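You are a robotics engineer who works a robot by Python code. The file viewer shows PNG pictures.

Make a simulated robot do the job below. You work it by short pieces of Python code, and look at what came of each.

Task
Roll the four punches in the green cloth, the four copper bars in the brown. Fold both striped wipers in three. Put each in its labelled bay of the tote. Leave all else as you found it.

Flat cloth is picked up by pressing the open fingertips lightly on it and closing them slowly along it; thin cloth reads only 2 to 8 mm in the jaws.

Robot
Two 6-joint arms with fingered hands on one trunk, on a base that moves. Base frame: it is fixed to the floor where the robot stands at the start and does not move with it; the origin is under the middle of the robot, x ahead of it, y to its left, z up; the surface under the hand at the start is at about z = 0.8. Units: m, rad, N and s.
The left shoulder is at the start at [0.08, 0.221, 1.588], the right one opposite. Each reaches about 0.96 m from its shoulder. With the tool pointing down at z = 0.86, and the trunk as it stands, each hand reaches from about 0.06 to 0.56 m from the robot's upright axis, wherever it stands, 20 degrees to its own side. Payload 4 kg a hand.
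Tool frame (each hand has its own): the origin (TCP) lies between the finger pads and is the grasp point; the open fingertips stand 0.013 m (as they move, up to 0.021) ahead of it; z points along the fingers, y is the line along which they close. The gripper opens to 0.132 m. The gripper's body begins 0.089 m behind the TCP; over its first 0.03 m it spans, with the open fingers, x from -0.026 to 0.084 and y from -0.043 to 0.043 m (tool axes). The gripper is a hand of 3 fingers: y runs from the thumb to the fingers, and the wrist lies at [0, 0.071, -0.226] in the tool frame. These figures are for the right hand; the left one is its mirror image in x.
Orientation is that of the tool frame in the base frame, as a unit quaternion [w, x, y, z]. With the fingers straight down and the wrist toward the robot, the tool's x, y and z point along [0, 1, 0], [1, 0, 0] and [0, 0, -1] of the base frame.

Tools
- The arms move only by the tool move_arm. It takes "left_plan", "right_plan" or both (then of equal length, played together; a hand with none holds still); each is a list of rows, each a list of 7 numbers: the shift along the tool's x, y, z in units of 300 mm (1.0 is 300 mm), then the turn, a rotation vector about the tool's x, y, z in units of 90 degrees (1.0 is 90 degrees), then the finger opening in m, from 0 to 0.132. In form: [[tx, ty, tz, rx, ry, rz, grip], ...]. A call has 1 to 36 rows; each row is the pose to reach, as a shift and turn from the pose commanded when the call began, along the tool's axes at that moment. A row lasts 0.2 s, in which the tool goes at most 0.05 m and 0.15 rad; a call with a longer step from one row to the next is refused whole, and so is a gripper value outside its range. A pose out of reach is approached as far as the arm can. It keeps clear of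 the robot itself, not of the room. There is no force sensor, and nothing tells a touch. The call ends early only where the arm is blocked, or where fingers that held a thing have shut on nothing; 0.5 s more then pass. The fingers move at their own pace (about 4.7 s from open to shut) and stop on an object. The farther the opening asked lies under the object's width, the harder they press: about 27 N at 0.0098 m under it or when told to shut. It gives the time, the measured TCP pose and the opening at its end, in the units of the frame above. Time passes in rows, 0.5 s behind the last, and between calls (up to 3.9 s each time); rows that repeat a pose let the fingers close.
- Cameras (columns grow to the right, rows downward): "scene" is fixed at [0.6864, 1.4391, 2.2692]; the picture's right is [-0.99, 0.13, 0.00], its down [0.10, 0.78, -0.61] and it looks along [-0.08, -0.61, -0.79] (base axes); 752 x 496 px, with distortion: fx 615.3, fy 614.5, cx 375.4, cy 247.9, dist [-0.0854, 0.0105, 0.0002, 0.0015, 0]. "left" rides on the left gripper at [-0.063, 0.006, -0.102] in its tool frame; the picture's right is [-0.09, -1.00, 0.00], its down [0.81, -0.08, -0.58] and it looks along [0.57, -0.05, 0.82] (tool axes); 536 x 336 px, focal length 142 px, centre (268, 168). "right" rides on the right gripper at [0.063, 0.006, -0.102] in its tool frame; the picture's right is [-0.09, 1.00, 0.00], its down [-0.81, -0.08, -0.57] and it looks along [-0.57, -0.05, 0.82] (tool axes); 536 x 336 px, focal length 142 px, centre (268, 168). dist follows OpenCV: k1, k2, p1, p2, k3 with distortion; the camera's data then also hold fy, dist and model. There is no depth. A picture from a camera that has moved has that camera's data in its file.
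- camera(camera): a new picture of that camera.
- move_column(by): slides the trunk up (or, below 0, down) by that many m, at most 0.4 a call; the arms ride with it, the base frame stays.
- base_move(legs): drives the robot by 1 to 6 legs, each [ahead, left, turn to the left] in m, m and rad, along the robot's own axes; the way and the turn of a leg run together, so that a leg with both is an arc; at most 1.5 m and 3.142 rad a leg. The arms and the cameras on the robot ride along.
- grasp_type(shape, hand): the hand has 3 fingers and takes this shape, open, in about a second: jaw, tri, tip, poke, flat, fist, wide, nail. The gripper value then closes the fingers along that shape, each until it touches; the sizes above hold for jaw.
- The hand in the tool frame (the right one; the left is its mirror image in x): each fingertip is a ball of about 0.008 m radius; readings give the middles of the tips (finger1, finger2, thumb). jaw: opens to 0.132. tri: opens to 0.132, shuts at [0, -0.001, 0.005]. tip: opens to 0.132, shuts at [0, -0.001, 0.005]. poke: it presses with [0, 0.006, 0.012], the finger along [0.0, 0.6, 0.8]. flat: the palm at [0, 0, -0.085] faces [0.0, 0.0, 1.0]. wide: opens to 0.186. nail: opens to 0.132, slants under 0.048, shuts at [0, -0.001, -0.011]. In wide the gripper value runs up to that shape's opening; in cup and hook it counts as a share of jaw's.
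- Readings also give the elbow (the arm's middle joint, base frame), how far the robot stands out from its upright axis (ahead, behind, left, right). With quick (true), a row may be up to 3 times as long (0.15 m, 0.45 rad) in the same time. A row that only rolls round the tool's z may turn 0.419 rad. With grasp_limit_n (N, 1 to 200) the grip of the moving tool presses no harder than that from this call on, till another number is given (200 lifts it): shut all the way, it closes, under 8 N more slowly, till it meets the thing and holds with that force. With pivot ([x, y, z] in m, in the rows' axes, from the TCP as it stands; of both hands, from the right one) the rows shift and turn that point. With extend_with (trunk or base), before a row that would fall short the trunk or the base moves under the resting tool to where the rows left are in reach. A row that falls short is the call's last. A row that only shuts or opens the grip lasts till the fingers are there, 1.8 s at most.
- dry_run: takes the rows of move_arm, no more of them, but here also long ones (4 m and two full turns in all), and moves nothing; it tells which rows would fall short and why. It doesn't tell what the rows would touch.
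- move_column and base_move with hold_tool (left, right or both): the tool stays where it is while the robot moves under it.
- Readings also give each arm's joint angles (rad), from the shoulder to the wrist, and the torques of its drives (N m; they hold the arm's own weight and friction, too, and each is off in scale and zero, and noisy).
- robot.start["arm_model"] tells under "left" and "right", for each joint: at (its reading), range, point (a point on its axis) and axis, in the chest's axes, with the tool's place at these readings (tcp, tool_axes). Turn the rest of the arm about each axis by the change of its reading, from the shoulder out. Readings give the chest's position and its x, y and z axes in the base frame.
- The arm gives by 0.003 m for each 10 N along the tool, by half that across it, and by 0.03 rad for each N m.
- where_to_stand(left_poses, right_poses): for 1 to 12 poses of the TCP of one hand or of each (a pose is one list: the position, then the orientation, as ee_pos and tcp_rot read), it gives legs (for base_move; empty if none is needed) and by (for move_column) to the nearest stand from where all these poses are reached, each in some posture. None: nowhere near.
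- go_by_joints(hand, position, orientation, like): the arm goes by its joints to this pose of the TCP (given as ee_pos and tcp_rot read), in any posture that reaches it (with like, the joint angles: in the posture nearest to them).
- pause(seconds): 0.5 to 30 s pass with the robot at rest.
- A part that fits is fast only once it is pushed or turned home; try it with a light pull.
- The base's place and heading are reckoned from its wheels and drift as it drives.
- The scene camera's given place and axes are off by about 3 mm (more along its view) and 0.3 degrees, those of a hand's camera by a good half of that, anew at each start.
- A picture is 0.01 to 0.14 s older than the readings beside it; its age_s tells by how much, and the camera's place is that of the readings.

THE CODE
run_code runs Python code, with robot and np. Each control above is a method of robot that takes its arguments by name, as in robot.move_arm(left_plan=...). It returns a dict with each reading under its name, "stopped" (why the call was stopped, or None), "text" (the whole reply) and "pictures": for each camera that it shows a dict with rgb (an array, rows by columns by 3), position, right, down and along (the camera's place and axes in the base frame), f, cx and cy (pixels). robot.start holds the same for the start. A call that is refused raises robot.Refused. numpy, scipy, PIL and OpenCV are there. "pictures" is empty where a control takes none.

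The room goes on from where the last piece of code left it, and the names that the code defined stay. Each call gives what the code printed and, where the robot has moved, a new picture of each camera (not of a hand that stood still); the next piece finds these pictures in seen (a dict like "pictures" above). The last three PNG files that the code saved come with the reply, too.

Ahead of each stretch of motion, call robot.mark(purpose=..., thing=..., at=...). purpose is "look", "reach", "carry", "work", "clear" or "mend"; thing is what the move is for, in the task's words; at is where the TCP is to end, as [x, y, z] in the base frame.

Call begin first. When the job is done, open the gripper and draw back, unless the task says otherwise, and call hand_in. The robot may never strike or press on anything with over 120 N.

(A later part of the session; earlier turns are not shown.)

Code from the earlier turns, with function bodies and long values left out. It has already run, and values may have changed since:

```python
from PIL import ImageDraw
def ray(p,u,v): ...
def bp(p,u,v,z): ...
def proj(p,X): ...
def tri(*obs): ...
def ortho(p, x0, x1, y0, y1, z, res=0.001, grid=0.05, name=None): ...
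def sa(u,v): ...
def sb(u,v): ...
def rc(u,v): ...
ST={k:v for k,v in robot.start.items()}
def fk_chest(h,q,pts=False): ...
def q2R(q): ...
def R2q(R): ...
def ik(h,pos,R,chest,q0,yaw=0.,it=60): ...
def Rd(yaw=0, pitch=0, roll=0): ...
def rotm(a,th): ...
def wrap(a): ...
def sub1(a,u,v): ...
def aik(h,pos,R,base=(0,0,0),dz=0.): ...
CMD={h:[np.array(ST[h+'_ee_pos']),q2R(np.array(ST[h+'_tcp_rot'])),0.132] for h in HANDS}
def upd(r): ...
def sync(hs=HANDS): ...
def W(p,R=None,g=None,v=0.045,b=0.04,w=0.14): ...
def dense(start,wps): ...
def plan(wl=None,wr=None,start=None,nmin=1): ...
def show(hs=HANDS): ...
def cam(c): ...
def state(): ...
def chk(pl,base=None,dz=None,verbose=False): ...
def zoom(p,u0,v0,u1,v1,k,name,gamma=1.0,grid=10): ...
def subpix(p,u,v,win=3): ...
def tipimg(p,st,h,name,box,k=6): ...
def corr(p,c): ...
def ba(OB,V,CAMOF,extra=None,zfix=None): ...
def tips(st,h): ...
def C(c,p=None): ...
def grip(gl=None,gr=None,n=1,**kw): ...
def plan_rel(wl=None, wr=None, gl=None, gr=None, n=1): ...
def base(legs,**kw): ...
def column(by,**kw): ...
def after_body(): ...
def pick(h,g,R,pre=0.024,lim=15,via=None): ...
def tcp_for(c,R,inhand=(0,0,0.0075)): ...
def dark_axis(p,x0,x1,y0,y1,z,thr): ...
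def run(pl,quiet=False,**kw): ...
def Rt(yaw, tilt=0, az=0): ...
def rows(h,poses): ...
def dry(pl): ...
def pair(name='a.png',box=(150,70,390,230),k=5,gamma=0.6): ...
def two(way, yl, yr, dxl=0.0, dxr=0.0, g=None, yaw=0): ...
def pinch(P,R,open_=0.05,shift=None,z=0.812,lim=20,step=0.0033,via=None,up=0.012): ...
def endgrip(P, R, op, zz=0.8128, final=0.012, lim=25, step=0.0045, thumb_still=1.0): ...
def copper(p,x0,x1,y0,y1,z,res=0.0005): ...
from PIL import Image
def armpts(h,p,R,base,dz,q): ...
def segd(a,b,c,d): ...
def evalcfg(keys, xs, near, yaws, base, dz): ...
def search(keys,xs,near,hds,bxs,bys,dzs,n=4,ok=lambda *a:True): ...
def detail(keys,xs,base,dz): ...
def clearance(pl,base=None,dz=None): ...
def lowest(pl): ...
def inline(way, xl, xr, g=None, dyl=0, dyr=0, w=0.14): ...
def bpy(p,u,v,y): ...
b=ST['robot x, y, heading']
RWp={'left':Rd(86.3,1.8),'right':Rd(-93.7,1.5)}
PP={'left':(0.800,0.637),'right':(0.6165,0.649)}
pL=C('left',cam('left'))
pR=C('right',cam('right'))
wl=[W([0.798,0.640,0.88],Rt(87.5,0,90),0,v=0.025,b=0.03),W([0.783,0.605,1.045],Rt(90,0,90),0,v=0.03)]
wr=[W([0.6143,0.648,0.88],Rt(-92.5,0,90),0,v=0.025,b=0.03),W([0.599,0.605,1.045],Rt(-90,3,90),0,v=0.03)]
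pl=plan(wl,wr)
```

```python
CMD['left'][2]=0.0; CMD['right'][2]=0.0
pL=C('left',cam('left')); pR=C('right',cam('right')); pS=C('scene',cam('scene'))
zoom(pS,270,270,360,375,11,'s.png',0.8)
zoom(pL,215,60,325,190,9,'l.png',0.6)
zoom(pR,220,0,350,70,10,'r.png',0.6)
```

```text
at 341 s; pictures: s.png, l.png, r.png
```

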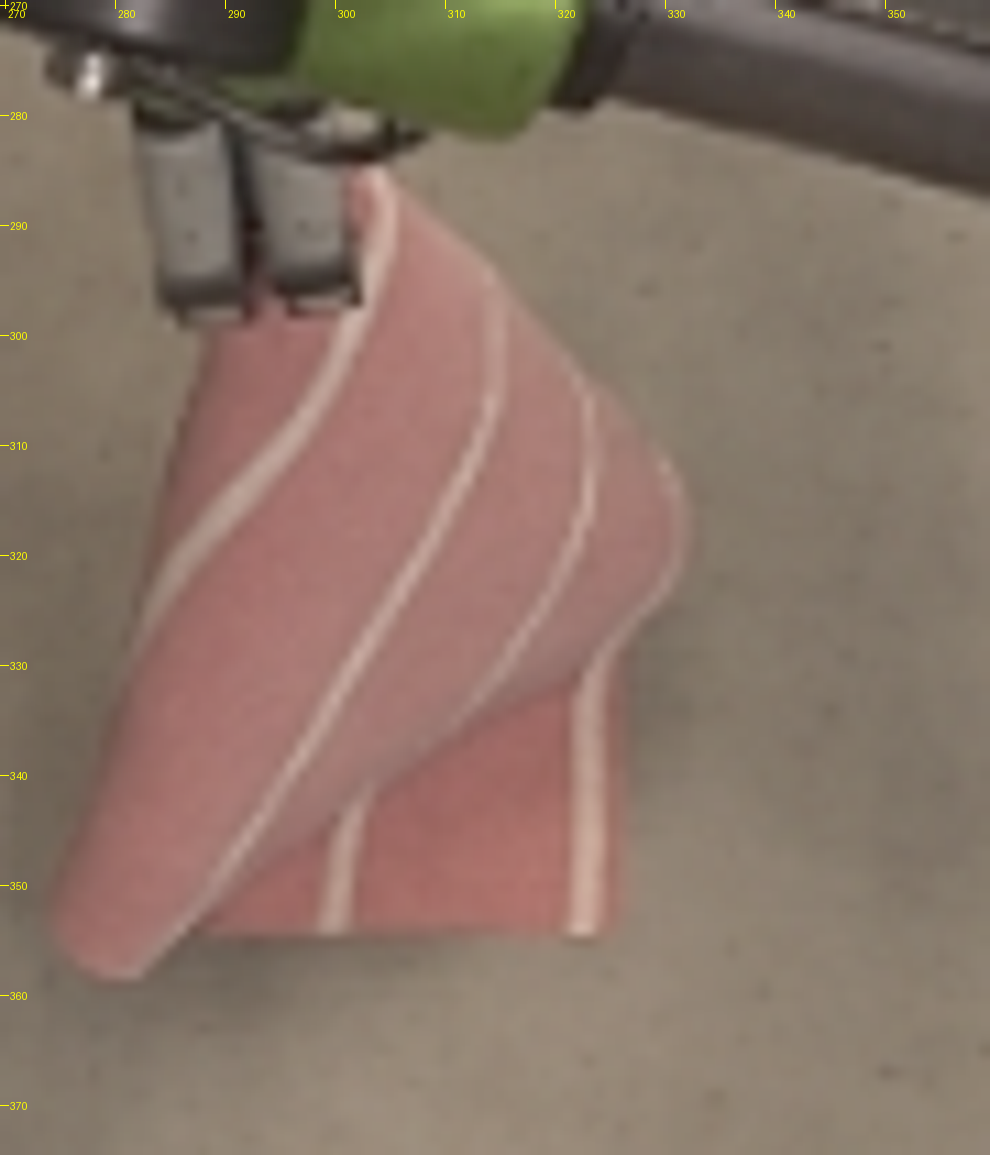

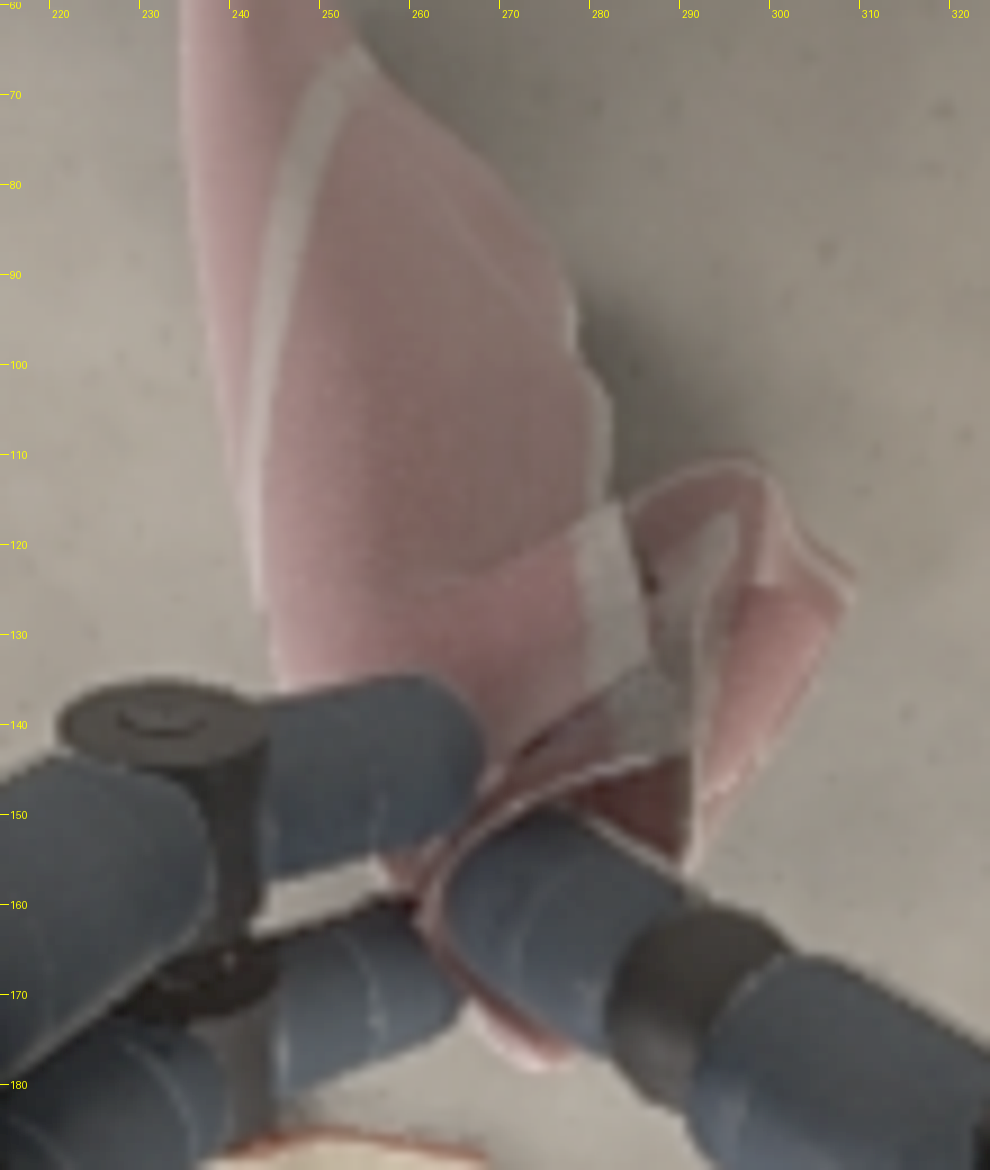

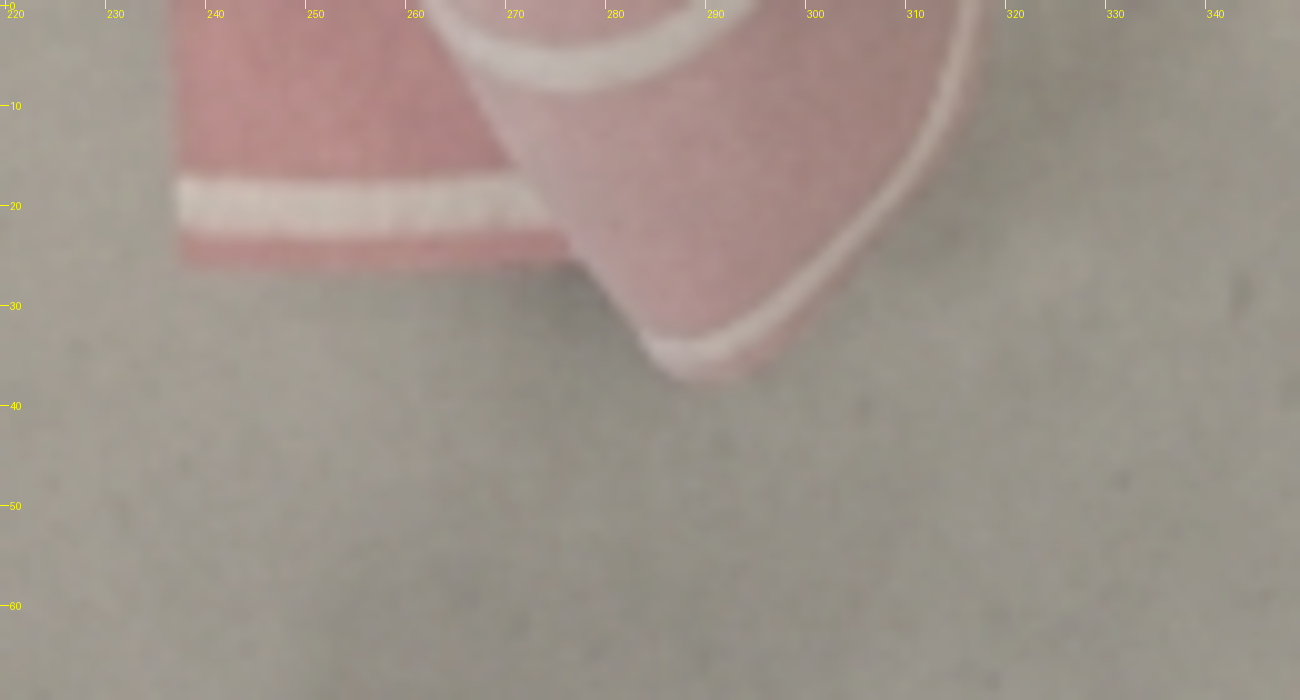

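```python
pS2=dict(pS); pS2['position']=np.array(pS['position'])+np.array([0.003,0.004,0])
print('A near corner',bp(pR,237.5,26,0.802),bp(pS2,325.3,354.5,0.802))
print('bulge',tri((pR,289,37),(pS2,332.3,318)))
print('bulge +y side',tri((pR,284.5,34),(pS2,330,323)))
print('stripe2 ridge',tri((pR,277,6),(pS2,323,312)))
print('left',ST['left_ee_pos'])
for z in(0.802,0.82,0.85): print(z,'far A corner?',bp(pL,279,92,z),' C near?',bp(pL,309,124,z),bp(pL,298,111,z))
Image.fromarray(pL['rgb']).crop((180,30,360,200)).resize((1080,1020),Image.BICUBIC).save('l.png')
for t in(30,45,60):
    for p in([0.60,0.56,0.93],[0.66,0.58,0.88]):
        s=aik('right',p,Rt(-90,t,0),*state()); print(t,p,round(s[1][0],2),s[1][1].round(2))
```

```text
A near corner [0.7262 0.6613 0.802 ] [0.728  0.6602 0.802 ]
bulge (array([0.6993, 0.5734, 0.8409]), [0.0006, 0.0006])
bulge +y side (array([0.7062, 0.5797, 0.8263]), [0.0014, 0.0014])
stripe2 ridge (array([0.7209, 0.5911, 0.9038]), [0.0011, 0.0011])
left [0.7838, 0.6051, 1.0446]
0.802 far A corner? [0.804  0.5832 0.802 ]  C near? [0.7427 0.5013 0.802 ] [0.7697 0.5343 0.802 ]
0.82 far A corner? [0.8062 0.5846 0.82  ]  C near? [0.7481 0.507  0.82  ] [0.7736 0.5383 0.82  ]
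0.85 far A corner? [0.8097 0.587  0.85  ]  C near? [0.757  0.5165 0.85  ] [0.7802 0.5449 0.85  ]
30 [0.6, 0.56, 0.93] 0.61 [-0.89 -0.36  0.    1.96  0.15 -0.77  2.21]
30 [0.66, 0.58, 0.88] 0.89 [-0.78 -0.19  0.    1.68  0.3  -0.68  2.  ]
45 [0.6, 0.56, 0.93] 0.47 [-1.06 -0.41  0.    1.89 -0.33 -0.51  2.53]
45 [0.66, 0.58, 0.88] 0.78 [-0.9  -0.25  0.    1.62 -0.07 -0.37  2.22]
60 [0.6, 0.56, 0.93] -0.07 [-1.21 -0.42  0.    1.75 -1.15 -0.45 -3.07]
60 [0.66, 0.58, 0.88] 0.07 [-1.01 -0.26  0.    1.48 -1.33 -0.23 -2.94]
at 341 s; pictures: l.png
```

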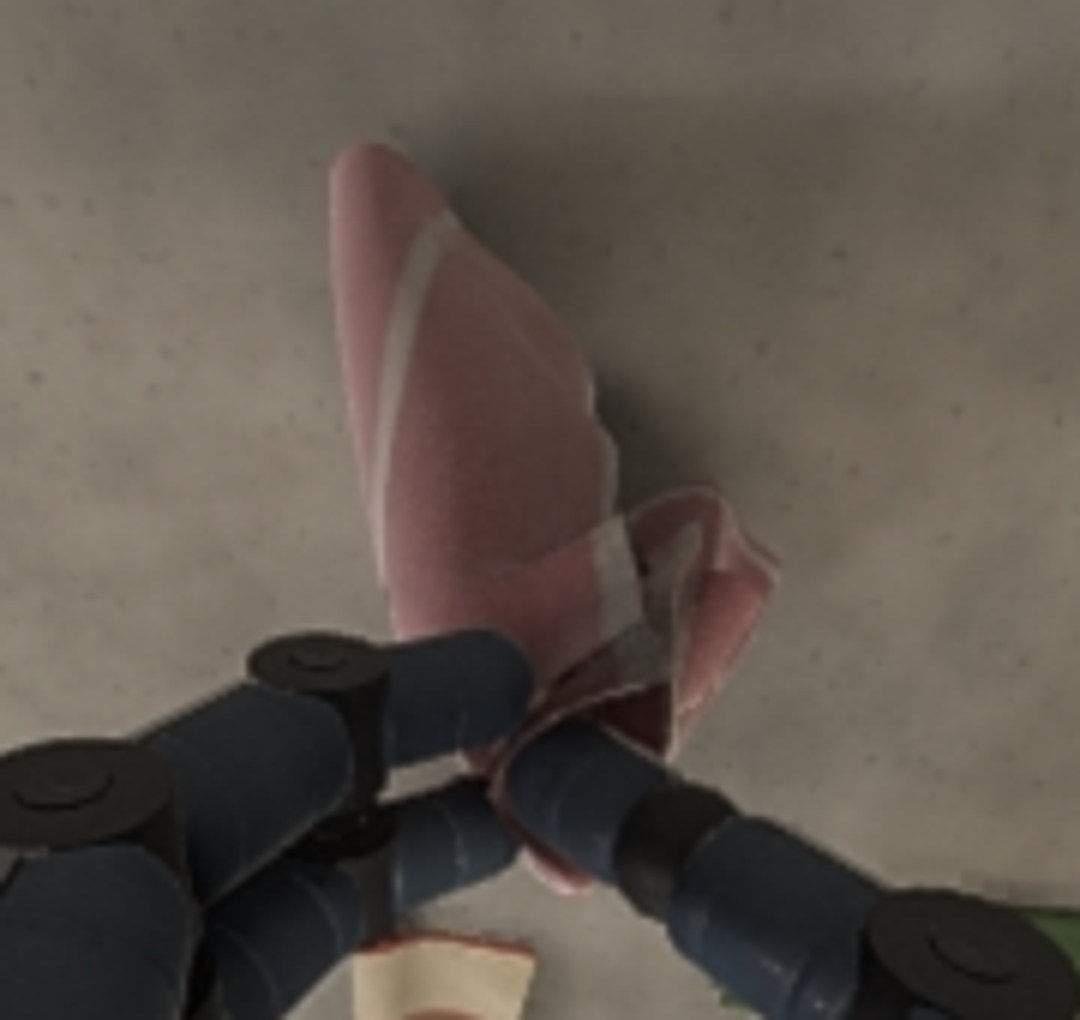

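```python
Q=np.array([0.709,0.581,0.868]); Rq=Rt(-72,43,18); zq=Rq[:,2]
pre=Q-0.045*zq
robot.mark(purpose='mend',thing='near side of the pink wiper',at=list(map(float,pre)))
pl=plan(None,[W([0.615,0.575,0.97],Rt(-80,25,18),0.05,b=0.04),W(pre,Rq,0.08)])
chk(pl); clearance(pl)
if dry(pl): run(pl)
pR=C('right',cam('right')); pS=C('scene',cam('scene'))
zoom(pR,170,0,380,220,5,'r.png',0.6)
zoom(pS,260,250,380,375,9,'s.png',0.8)
```

```text
right N 12 min margin 0.48 at 2 max joint step 0.17 end q [-0.62 -0.26  0.    1.71  0.77 -0.71  1.19]
arm-arm clearance min 0.033 at 0
dry 12 ['every row is in reach']
rows 12
right pos [0.6796, 0.5714, 0.9008] err mm [-0.2 -0.1 -0.1] rot err [ 0.1  0.1 -0. ] grip 0.0804 q [-0.628, -0.257, 0.0, 1.709, 0.759, -0.71, 1.204] tips [[0.0119, 0.0477, 0.0064], [-0.0114, 0.048, 0.006], [0.0, -0.0494, 0.0046]] tq [1.11, 4.43, -3.09, 7.0, -0.12, 0.44, -0.28]
t 343.9 base [0.2499, 0.5162, -0.001] chest [0.2523, 0.5155, 1.5174] stopped None
at 344 s; pictures: scene, right, r.png, s.png
```

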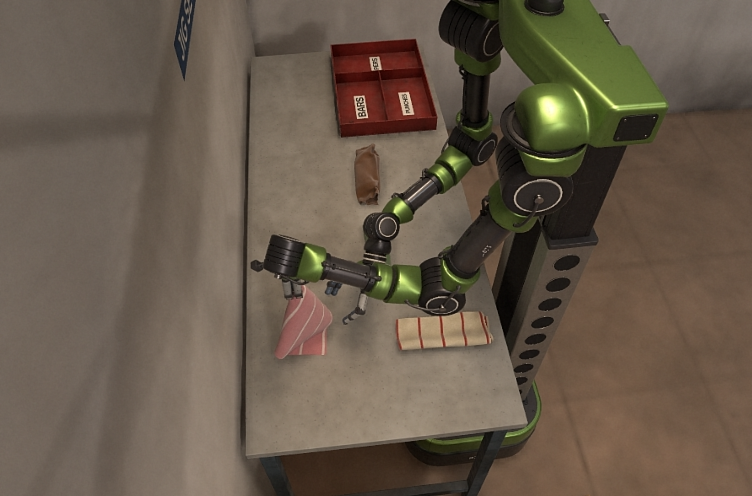

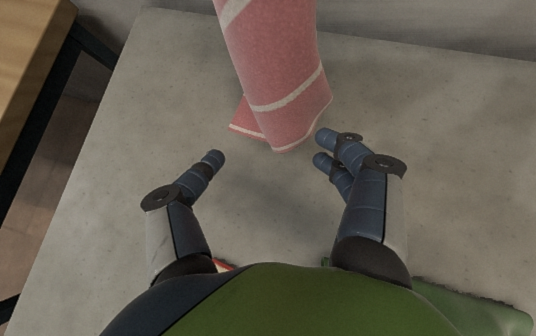

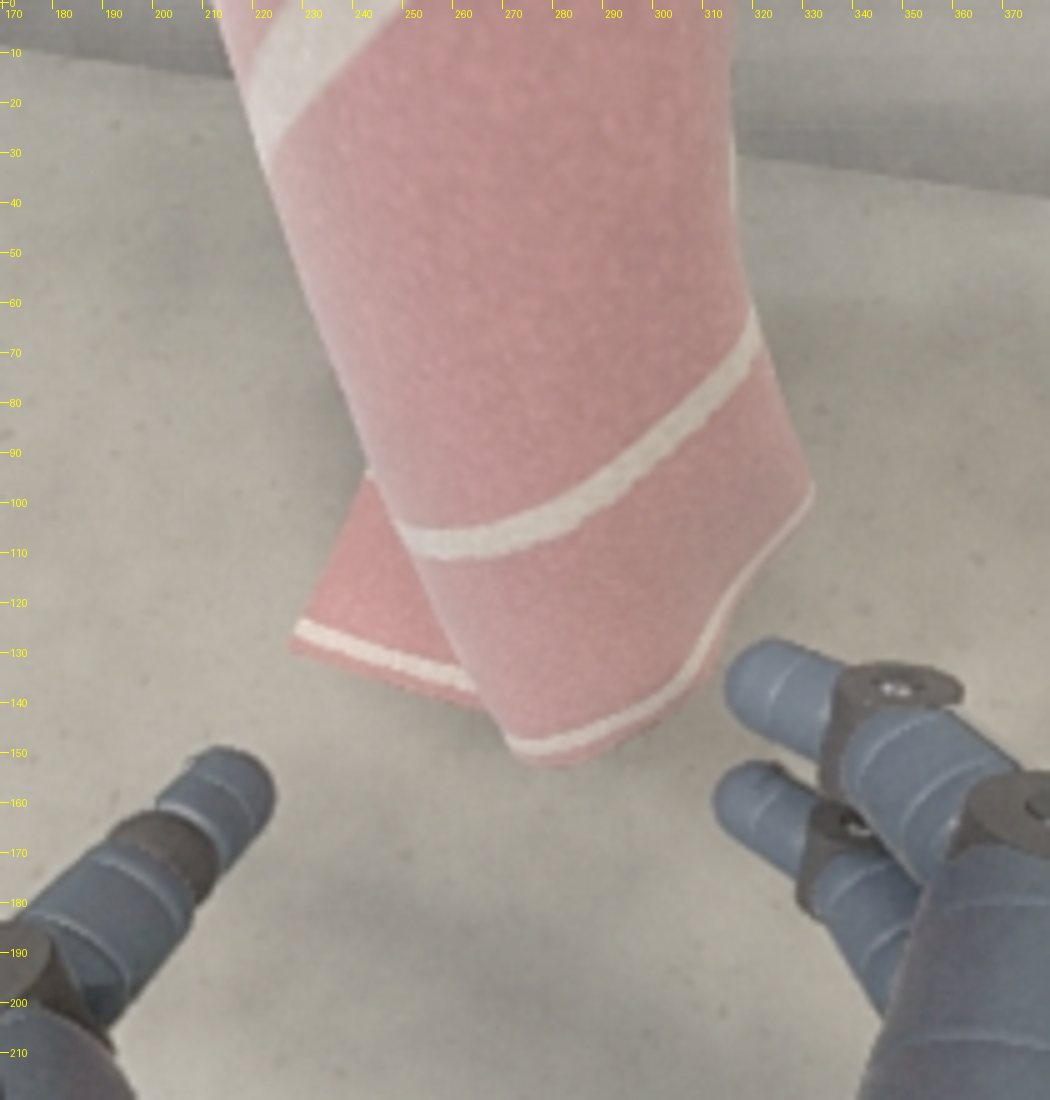

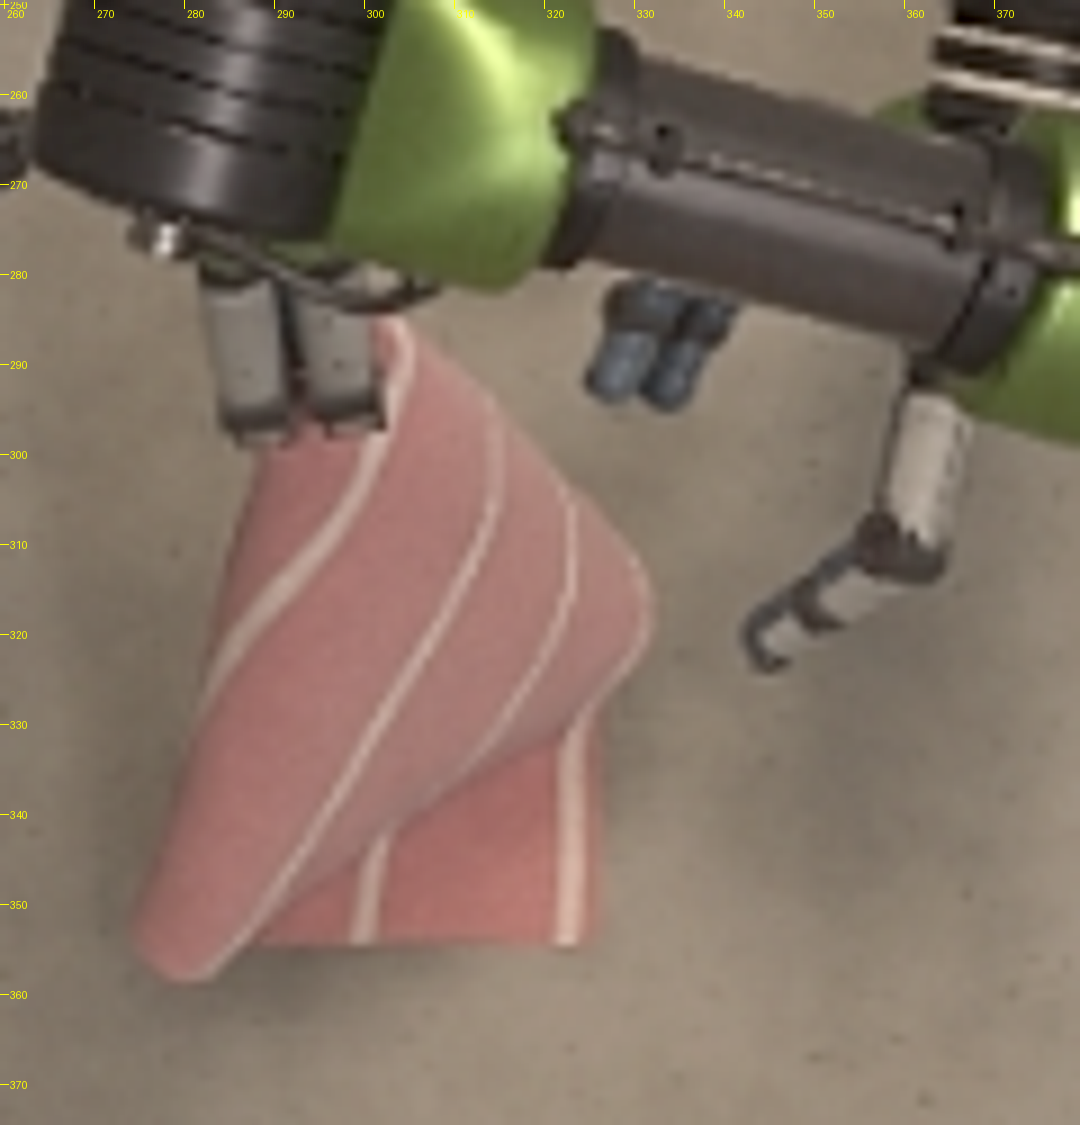

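```python
import inspect
print({h:(np.round(CMD[h][0],4),CMD[h][2]) for h in CMD})
show()
```

```text
{'left': (array([0.7838, 0.6051, 1.0446]), 0.0), 'right': (array([0.6798, 0.5715, 0.9009]), 0.08)}
left pos [0.7838, 0.6047, 1.0445] err mm [ 0.  -0.4 -0.1] rot err [ 0.1 -0.  -0. ] grip 0.0075 q [-0.134, 0.25, 0.0, 1.751, 0.714, -1.813, 1.95] tips [[-0.0115, 0.0079, 0.003], [0.012, 0.0069, 0.0034], [-0.0006, -0.0063, 0.0012]] tq [0.29, 12.48, -0.55, 6.05, 0.41, 0.16, 0.15]
right pos [0.6796, 0.5714, 0.9008] err mm [-0.2 -0.1 -0.1] rot err [ 0.1  0.1 -0. ] grip 0.0804 q [-0.628, -0.257, 0.0, 1.709, 0.759, -0.71, 1.204] tips [[0.0119, 0.0477, 0.0064], [-0.0114, 0.048, 0.006], [0.0, -0.0494, 0.0046]] tq [1.11, 4.43, -3.09, 7.0, -0.12, 0.44, -0.28]
t 343.9 base [0.2499, 0.5162, -0.001] chest [0.2523, 0.5155, 1.5174] stopped None
at 344 s; pictures: none, as the robot has not moved
```

```python
pS=cam('scene'); pL=cam('left'); pR=cam('right')
from PIL import Image
Image.fromarray(pS['rgb']).resize((1504,992),Image.LANCZOS).save('s.png')
zoom(pR,180,40,380,220,6,'r.png',gamma=0.8)
Image.fromarray(pL['rgb']).resize((1608,1008),Image.LANCZOS).save('l.png')
```

```text
at 348 s; pictures: s.png, r.png, l.png
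```

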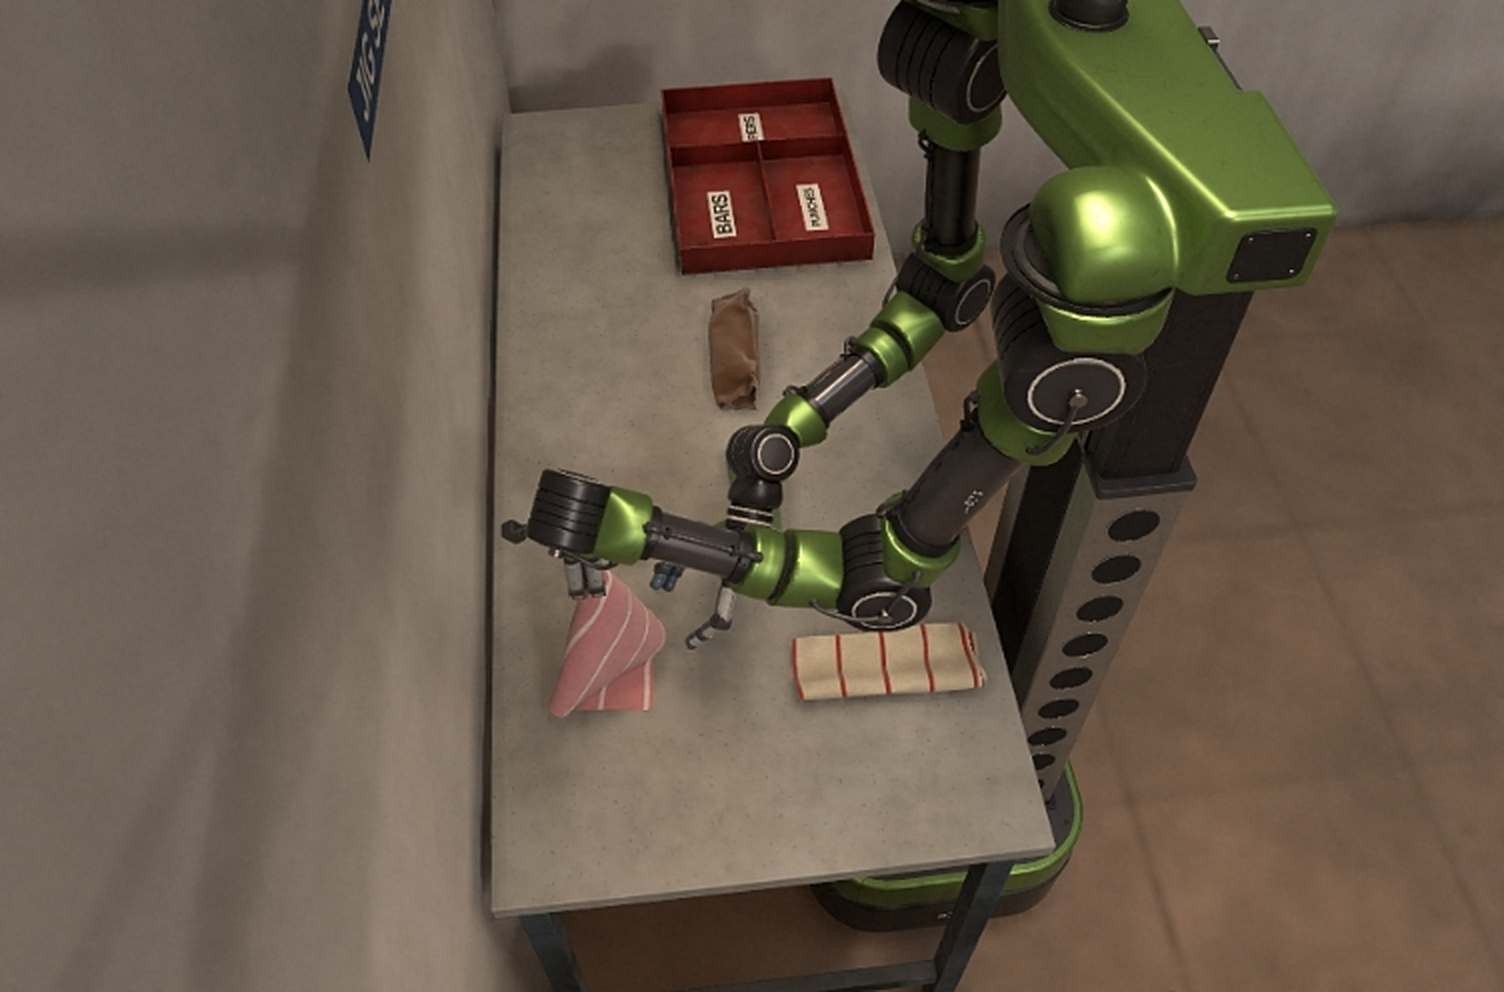

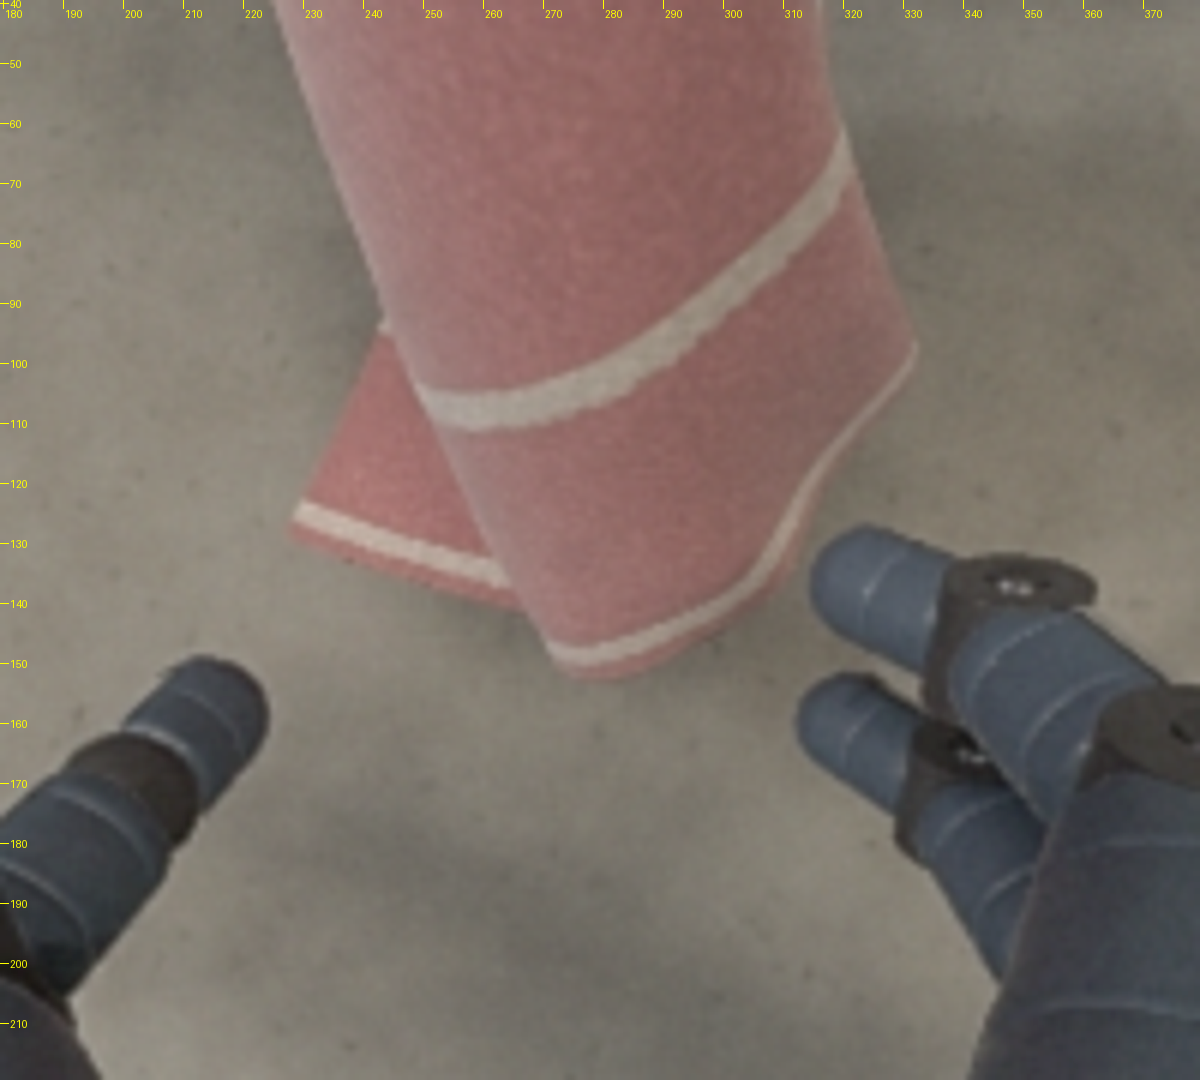

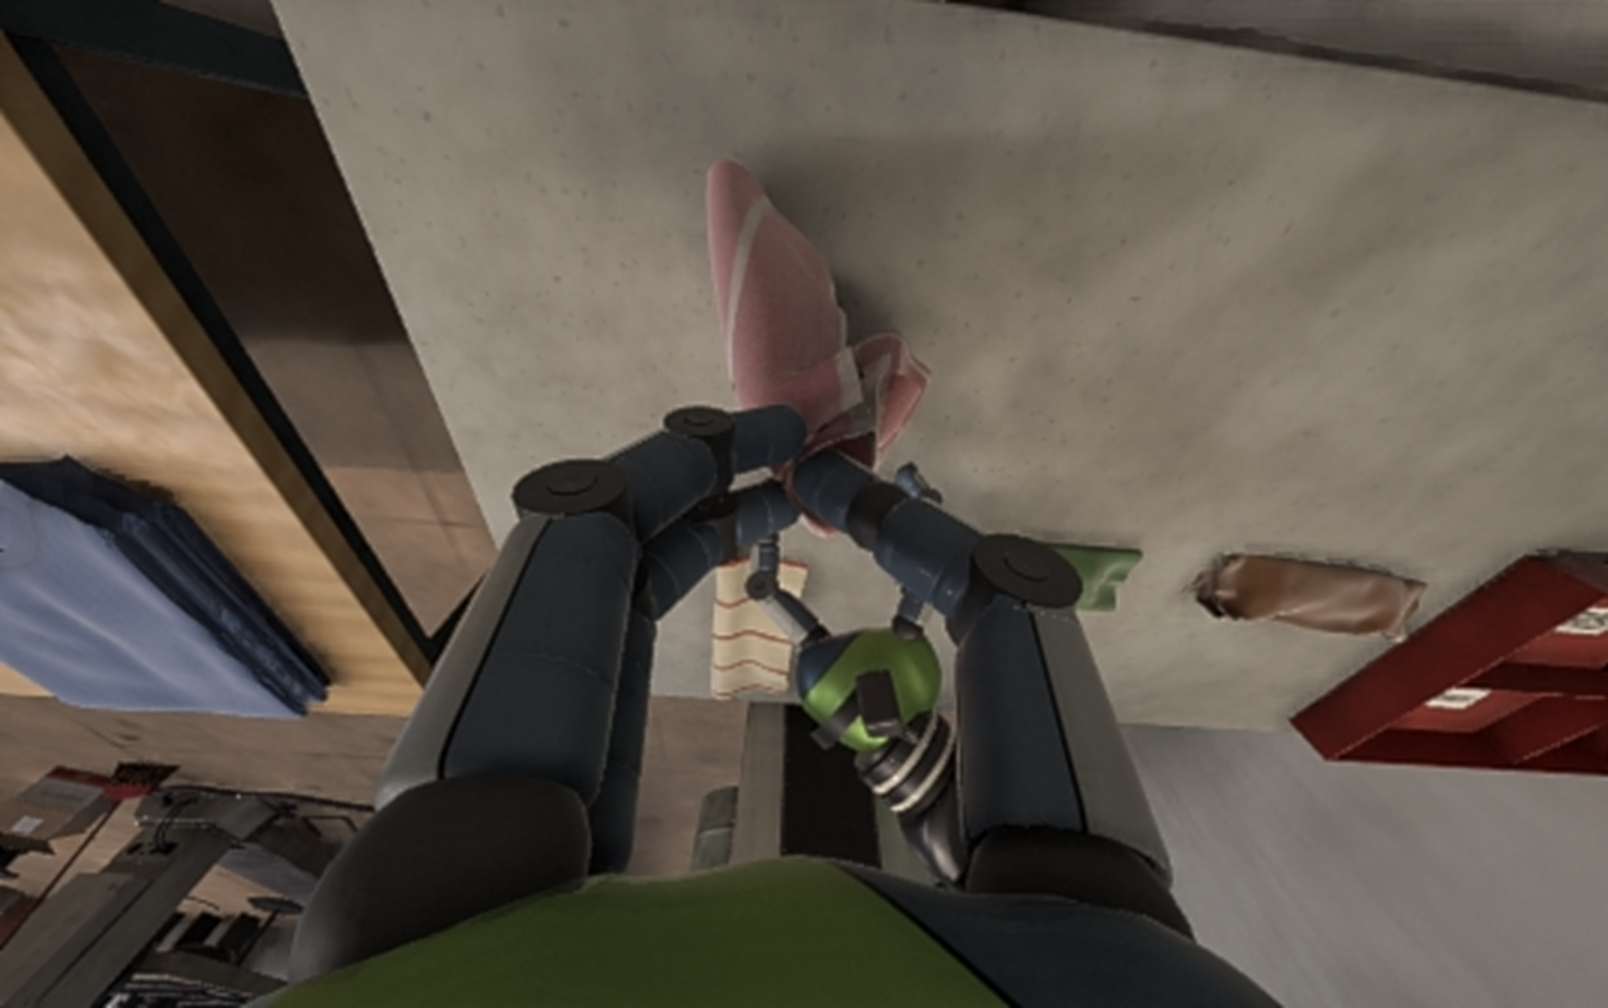

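```python
cR=C('right',pR); cL=C('left',pL)
zoom(pL,230,40,350,200,7,'l.png',gamma=0.7)
for uv in [(309.3,124.7),(300,112),(293,150)]:
    print(uv,tri((cR,332,97),(cL,*uv)))
# epipolar line of the right picture's corner in the left picture
o,d=ray(cR,332,97)
for s in np.arange(0.13,0.26,0.015):
    X=o+d/np.linalg.norm(d)*s; print(np.round(X,3),np.round(proj(cL,X),1),np.round(proj(pS2,X),1))
zoom(pS,260,270,380,370,10,'s.png',gamma=0.8)
print(pS2.keys())
```

```text
(309.3, 124.7) (array([0.7631, 0.5238, 0.8753]), [0.0004, 0.0004])
(300, 112) (array([0.7784, 0.5297, 0.8515]), [0.0107, 0.0107])
(293, 150) (array([0.7286, 0.5447, 0.9204]), [0.0098, 0.0098])
[0.733 0.534 0.917] [304.6 148.6] [317.  291.5]
[0.741 0.531 0.905] [305.9 141.5] [314.1 293.5]
[0.75  0.528 0.893] [307.1 134.6] [311.1 295.4]
[0.759 0.526 0.881] [308.3 128. ] [308.2 297.3]
[0.767 0.523 0.869] [309.4 121.6] [305.3 299.2]
[0.776 0.52  0.857] [310.5 115.4] [302.5 301. ]
[0.785 0.517 0.845] [311.6 109.5] [299.7 302.9]
[0.793 0.515 0.834] [312.7 103.8] [297.  304.7]
[0.802 0.512 0.822] [313.7  98.2] [294.2 306.5]
dict_keys(['position', 'right', 'down', 'along', 'f', 'cx', 'cy', 'fy', 'dist', 'model', 'age_s', 'rgb'])
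at 348 s; pictures: l.png, s.png
```

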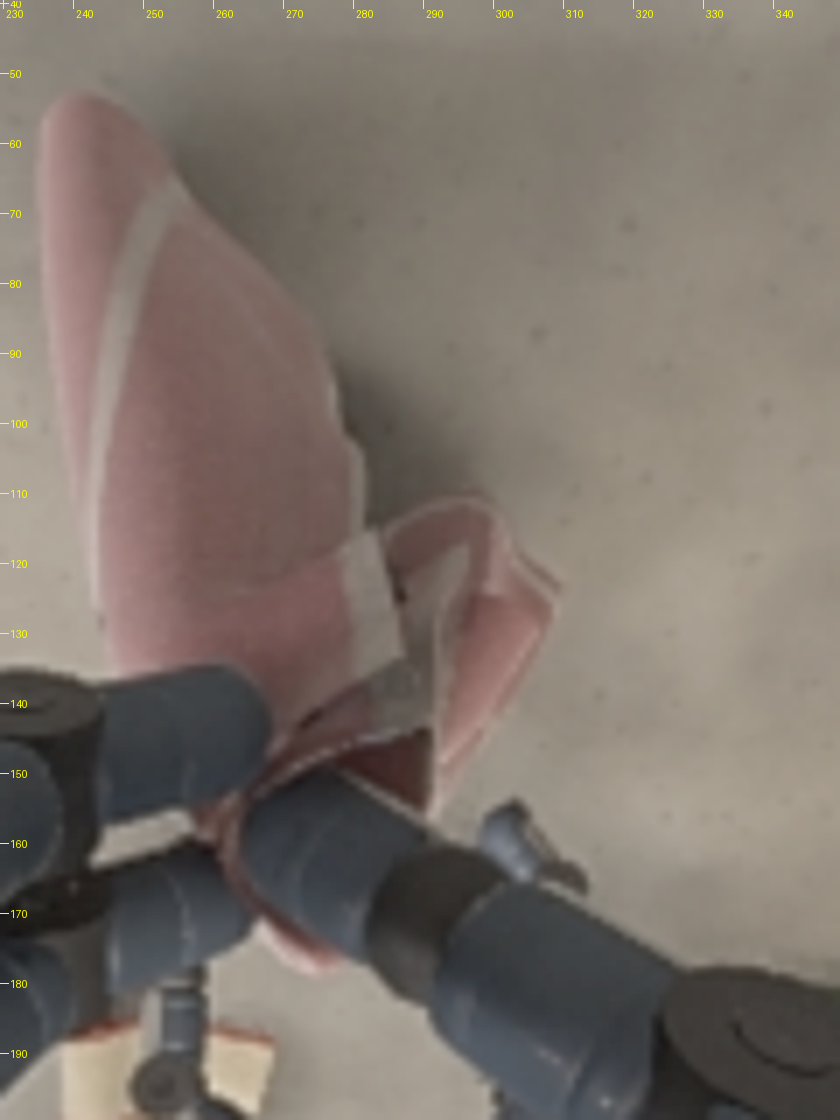

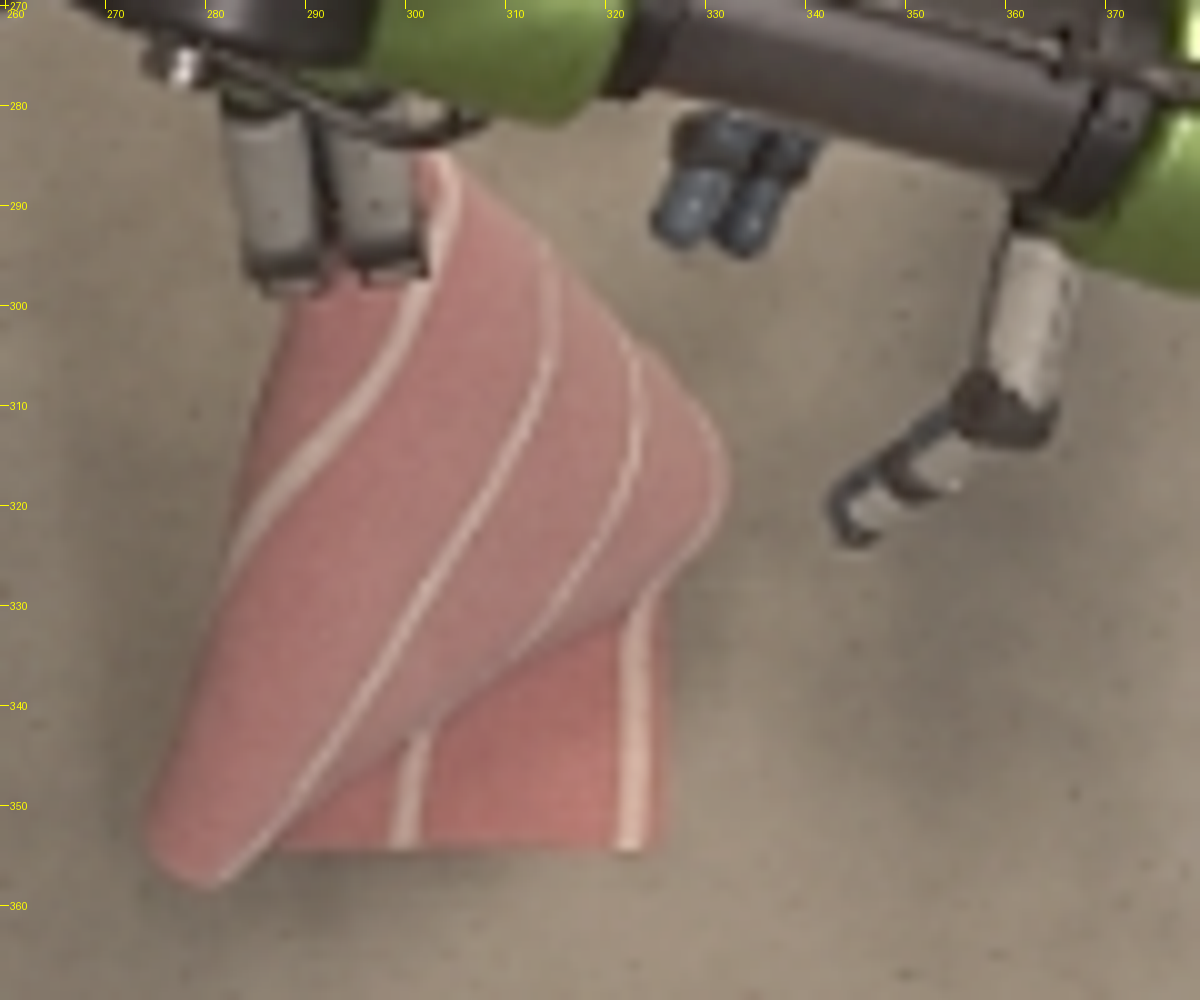

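```python
pS3=dict(pS2); pS3['rgb']=pS['rgb']
im=zoom(pS3,295,280,345,345,18,None,gamma=0.8)
d=ImageDraw.Draw(im)
G=np.array([0.778,0.605,1.042])
def epi(uv,col):
    o,dd=ray(cR,*uv); dd=dd/np.linalg.norm(dd)
    P=[o+dd*s for s in np.arange(0.08,0.25,0.01)]
    q=[proj(pS3,X) for X in P]
    pts=[((u-295+0.5)*18,(v-280+0.5)*18) for u,v in q]
    d.line(pts,fill=col)
    for (x,y),X in zip(pts,P):
        d.ellipse([x-2,y-2,x+2,y+2],fill=col); d.text((x+2,y),'%d'%(X[2]*1000),fill=col)
for uv in [(272,149),(280,152),(295,146),(305,138),(316,120)]: epi(uv,(0,255,255))
for uv in [(252,107),(275,104),(295,91),(312,75)]: epi(uv,(0,255,0))
im.save('s.png')
print(cR['position'],proj(cR,G))
Image.fromarray(pR['rgb']).resize((1608,1008),Image.LANCZOS).save('r.png')
```

```text
[0.6578 0.5579 1.0206] [-10000.       4493.4079]
at 348 s; pictures: s.png, r.png
```

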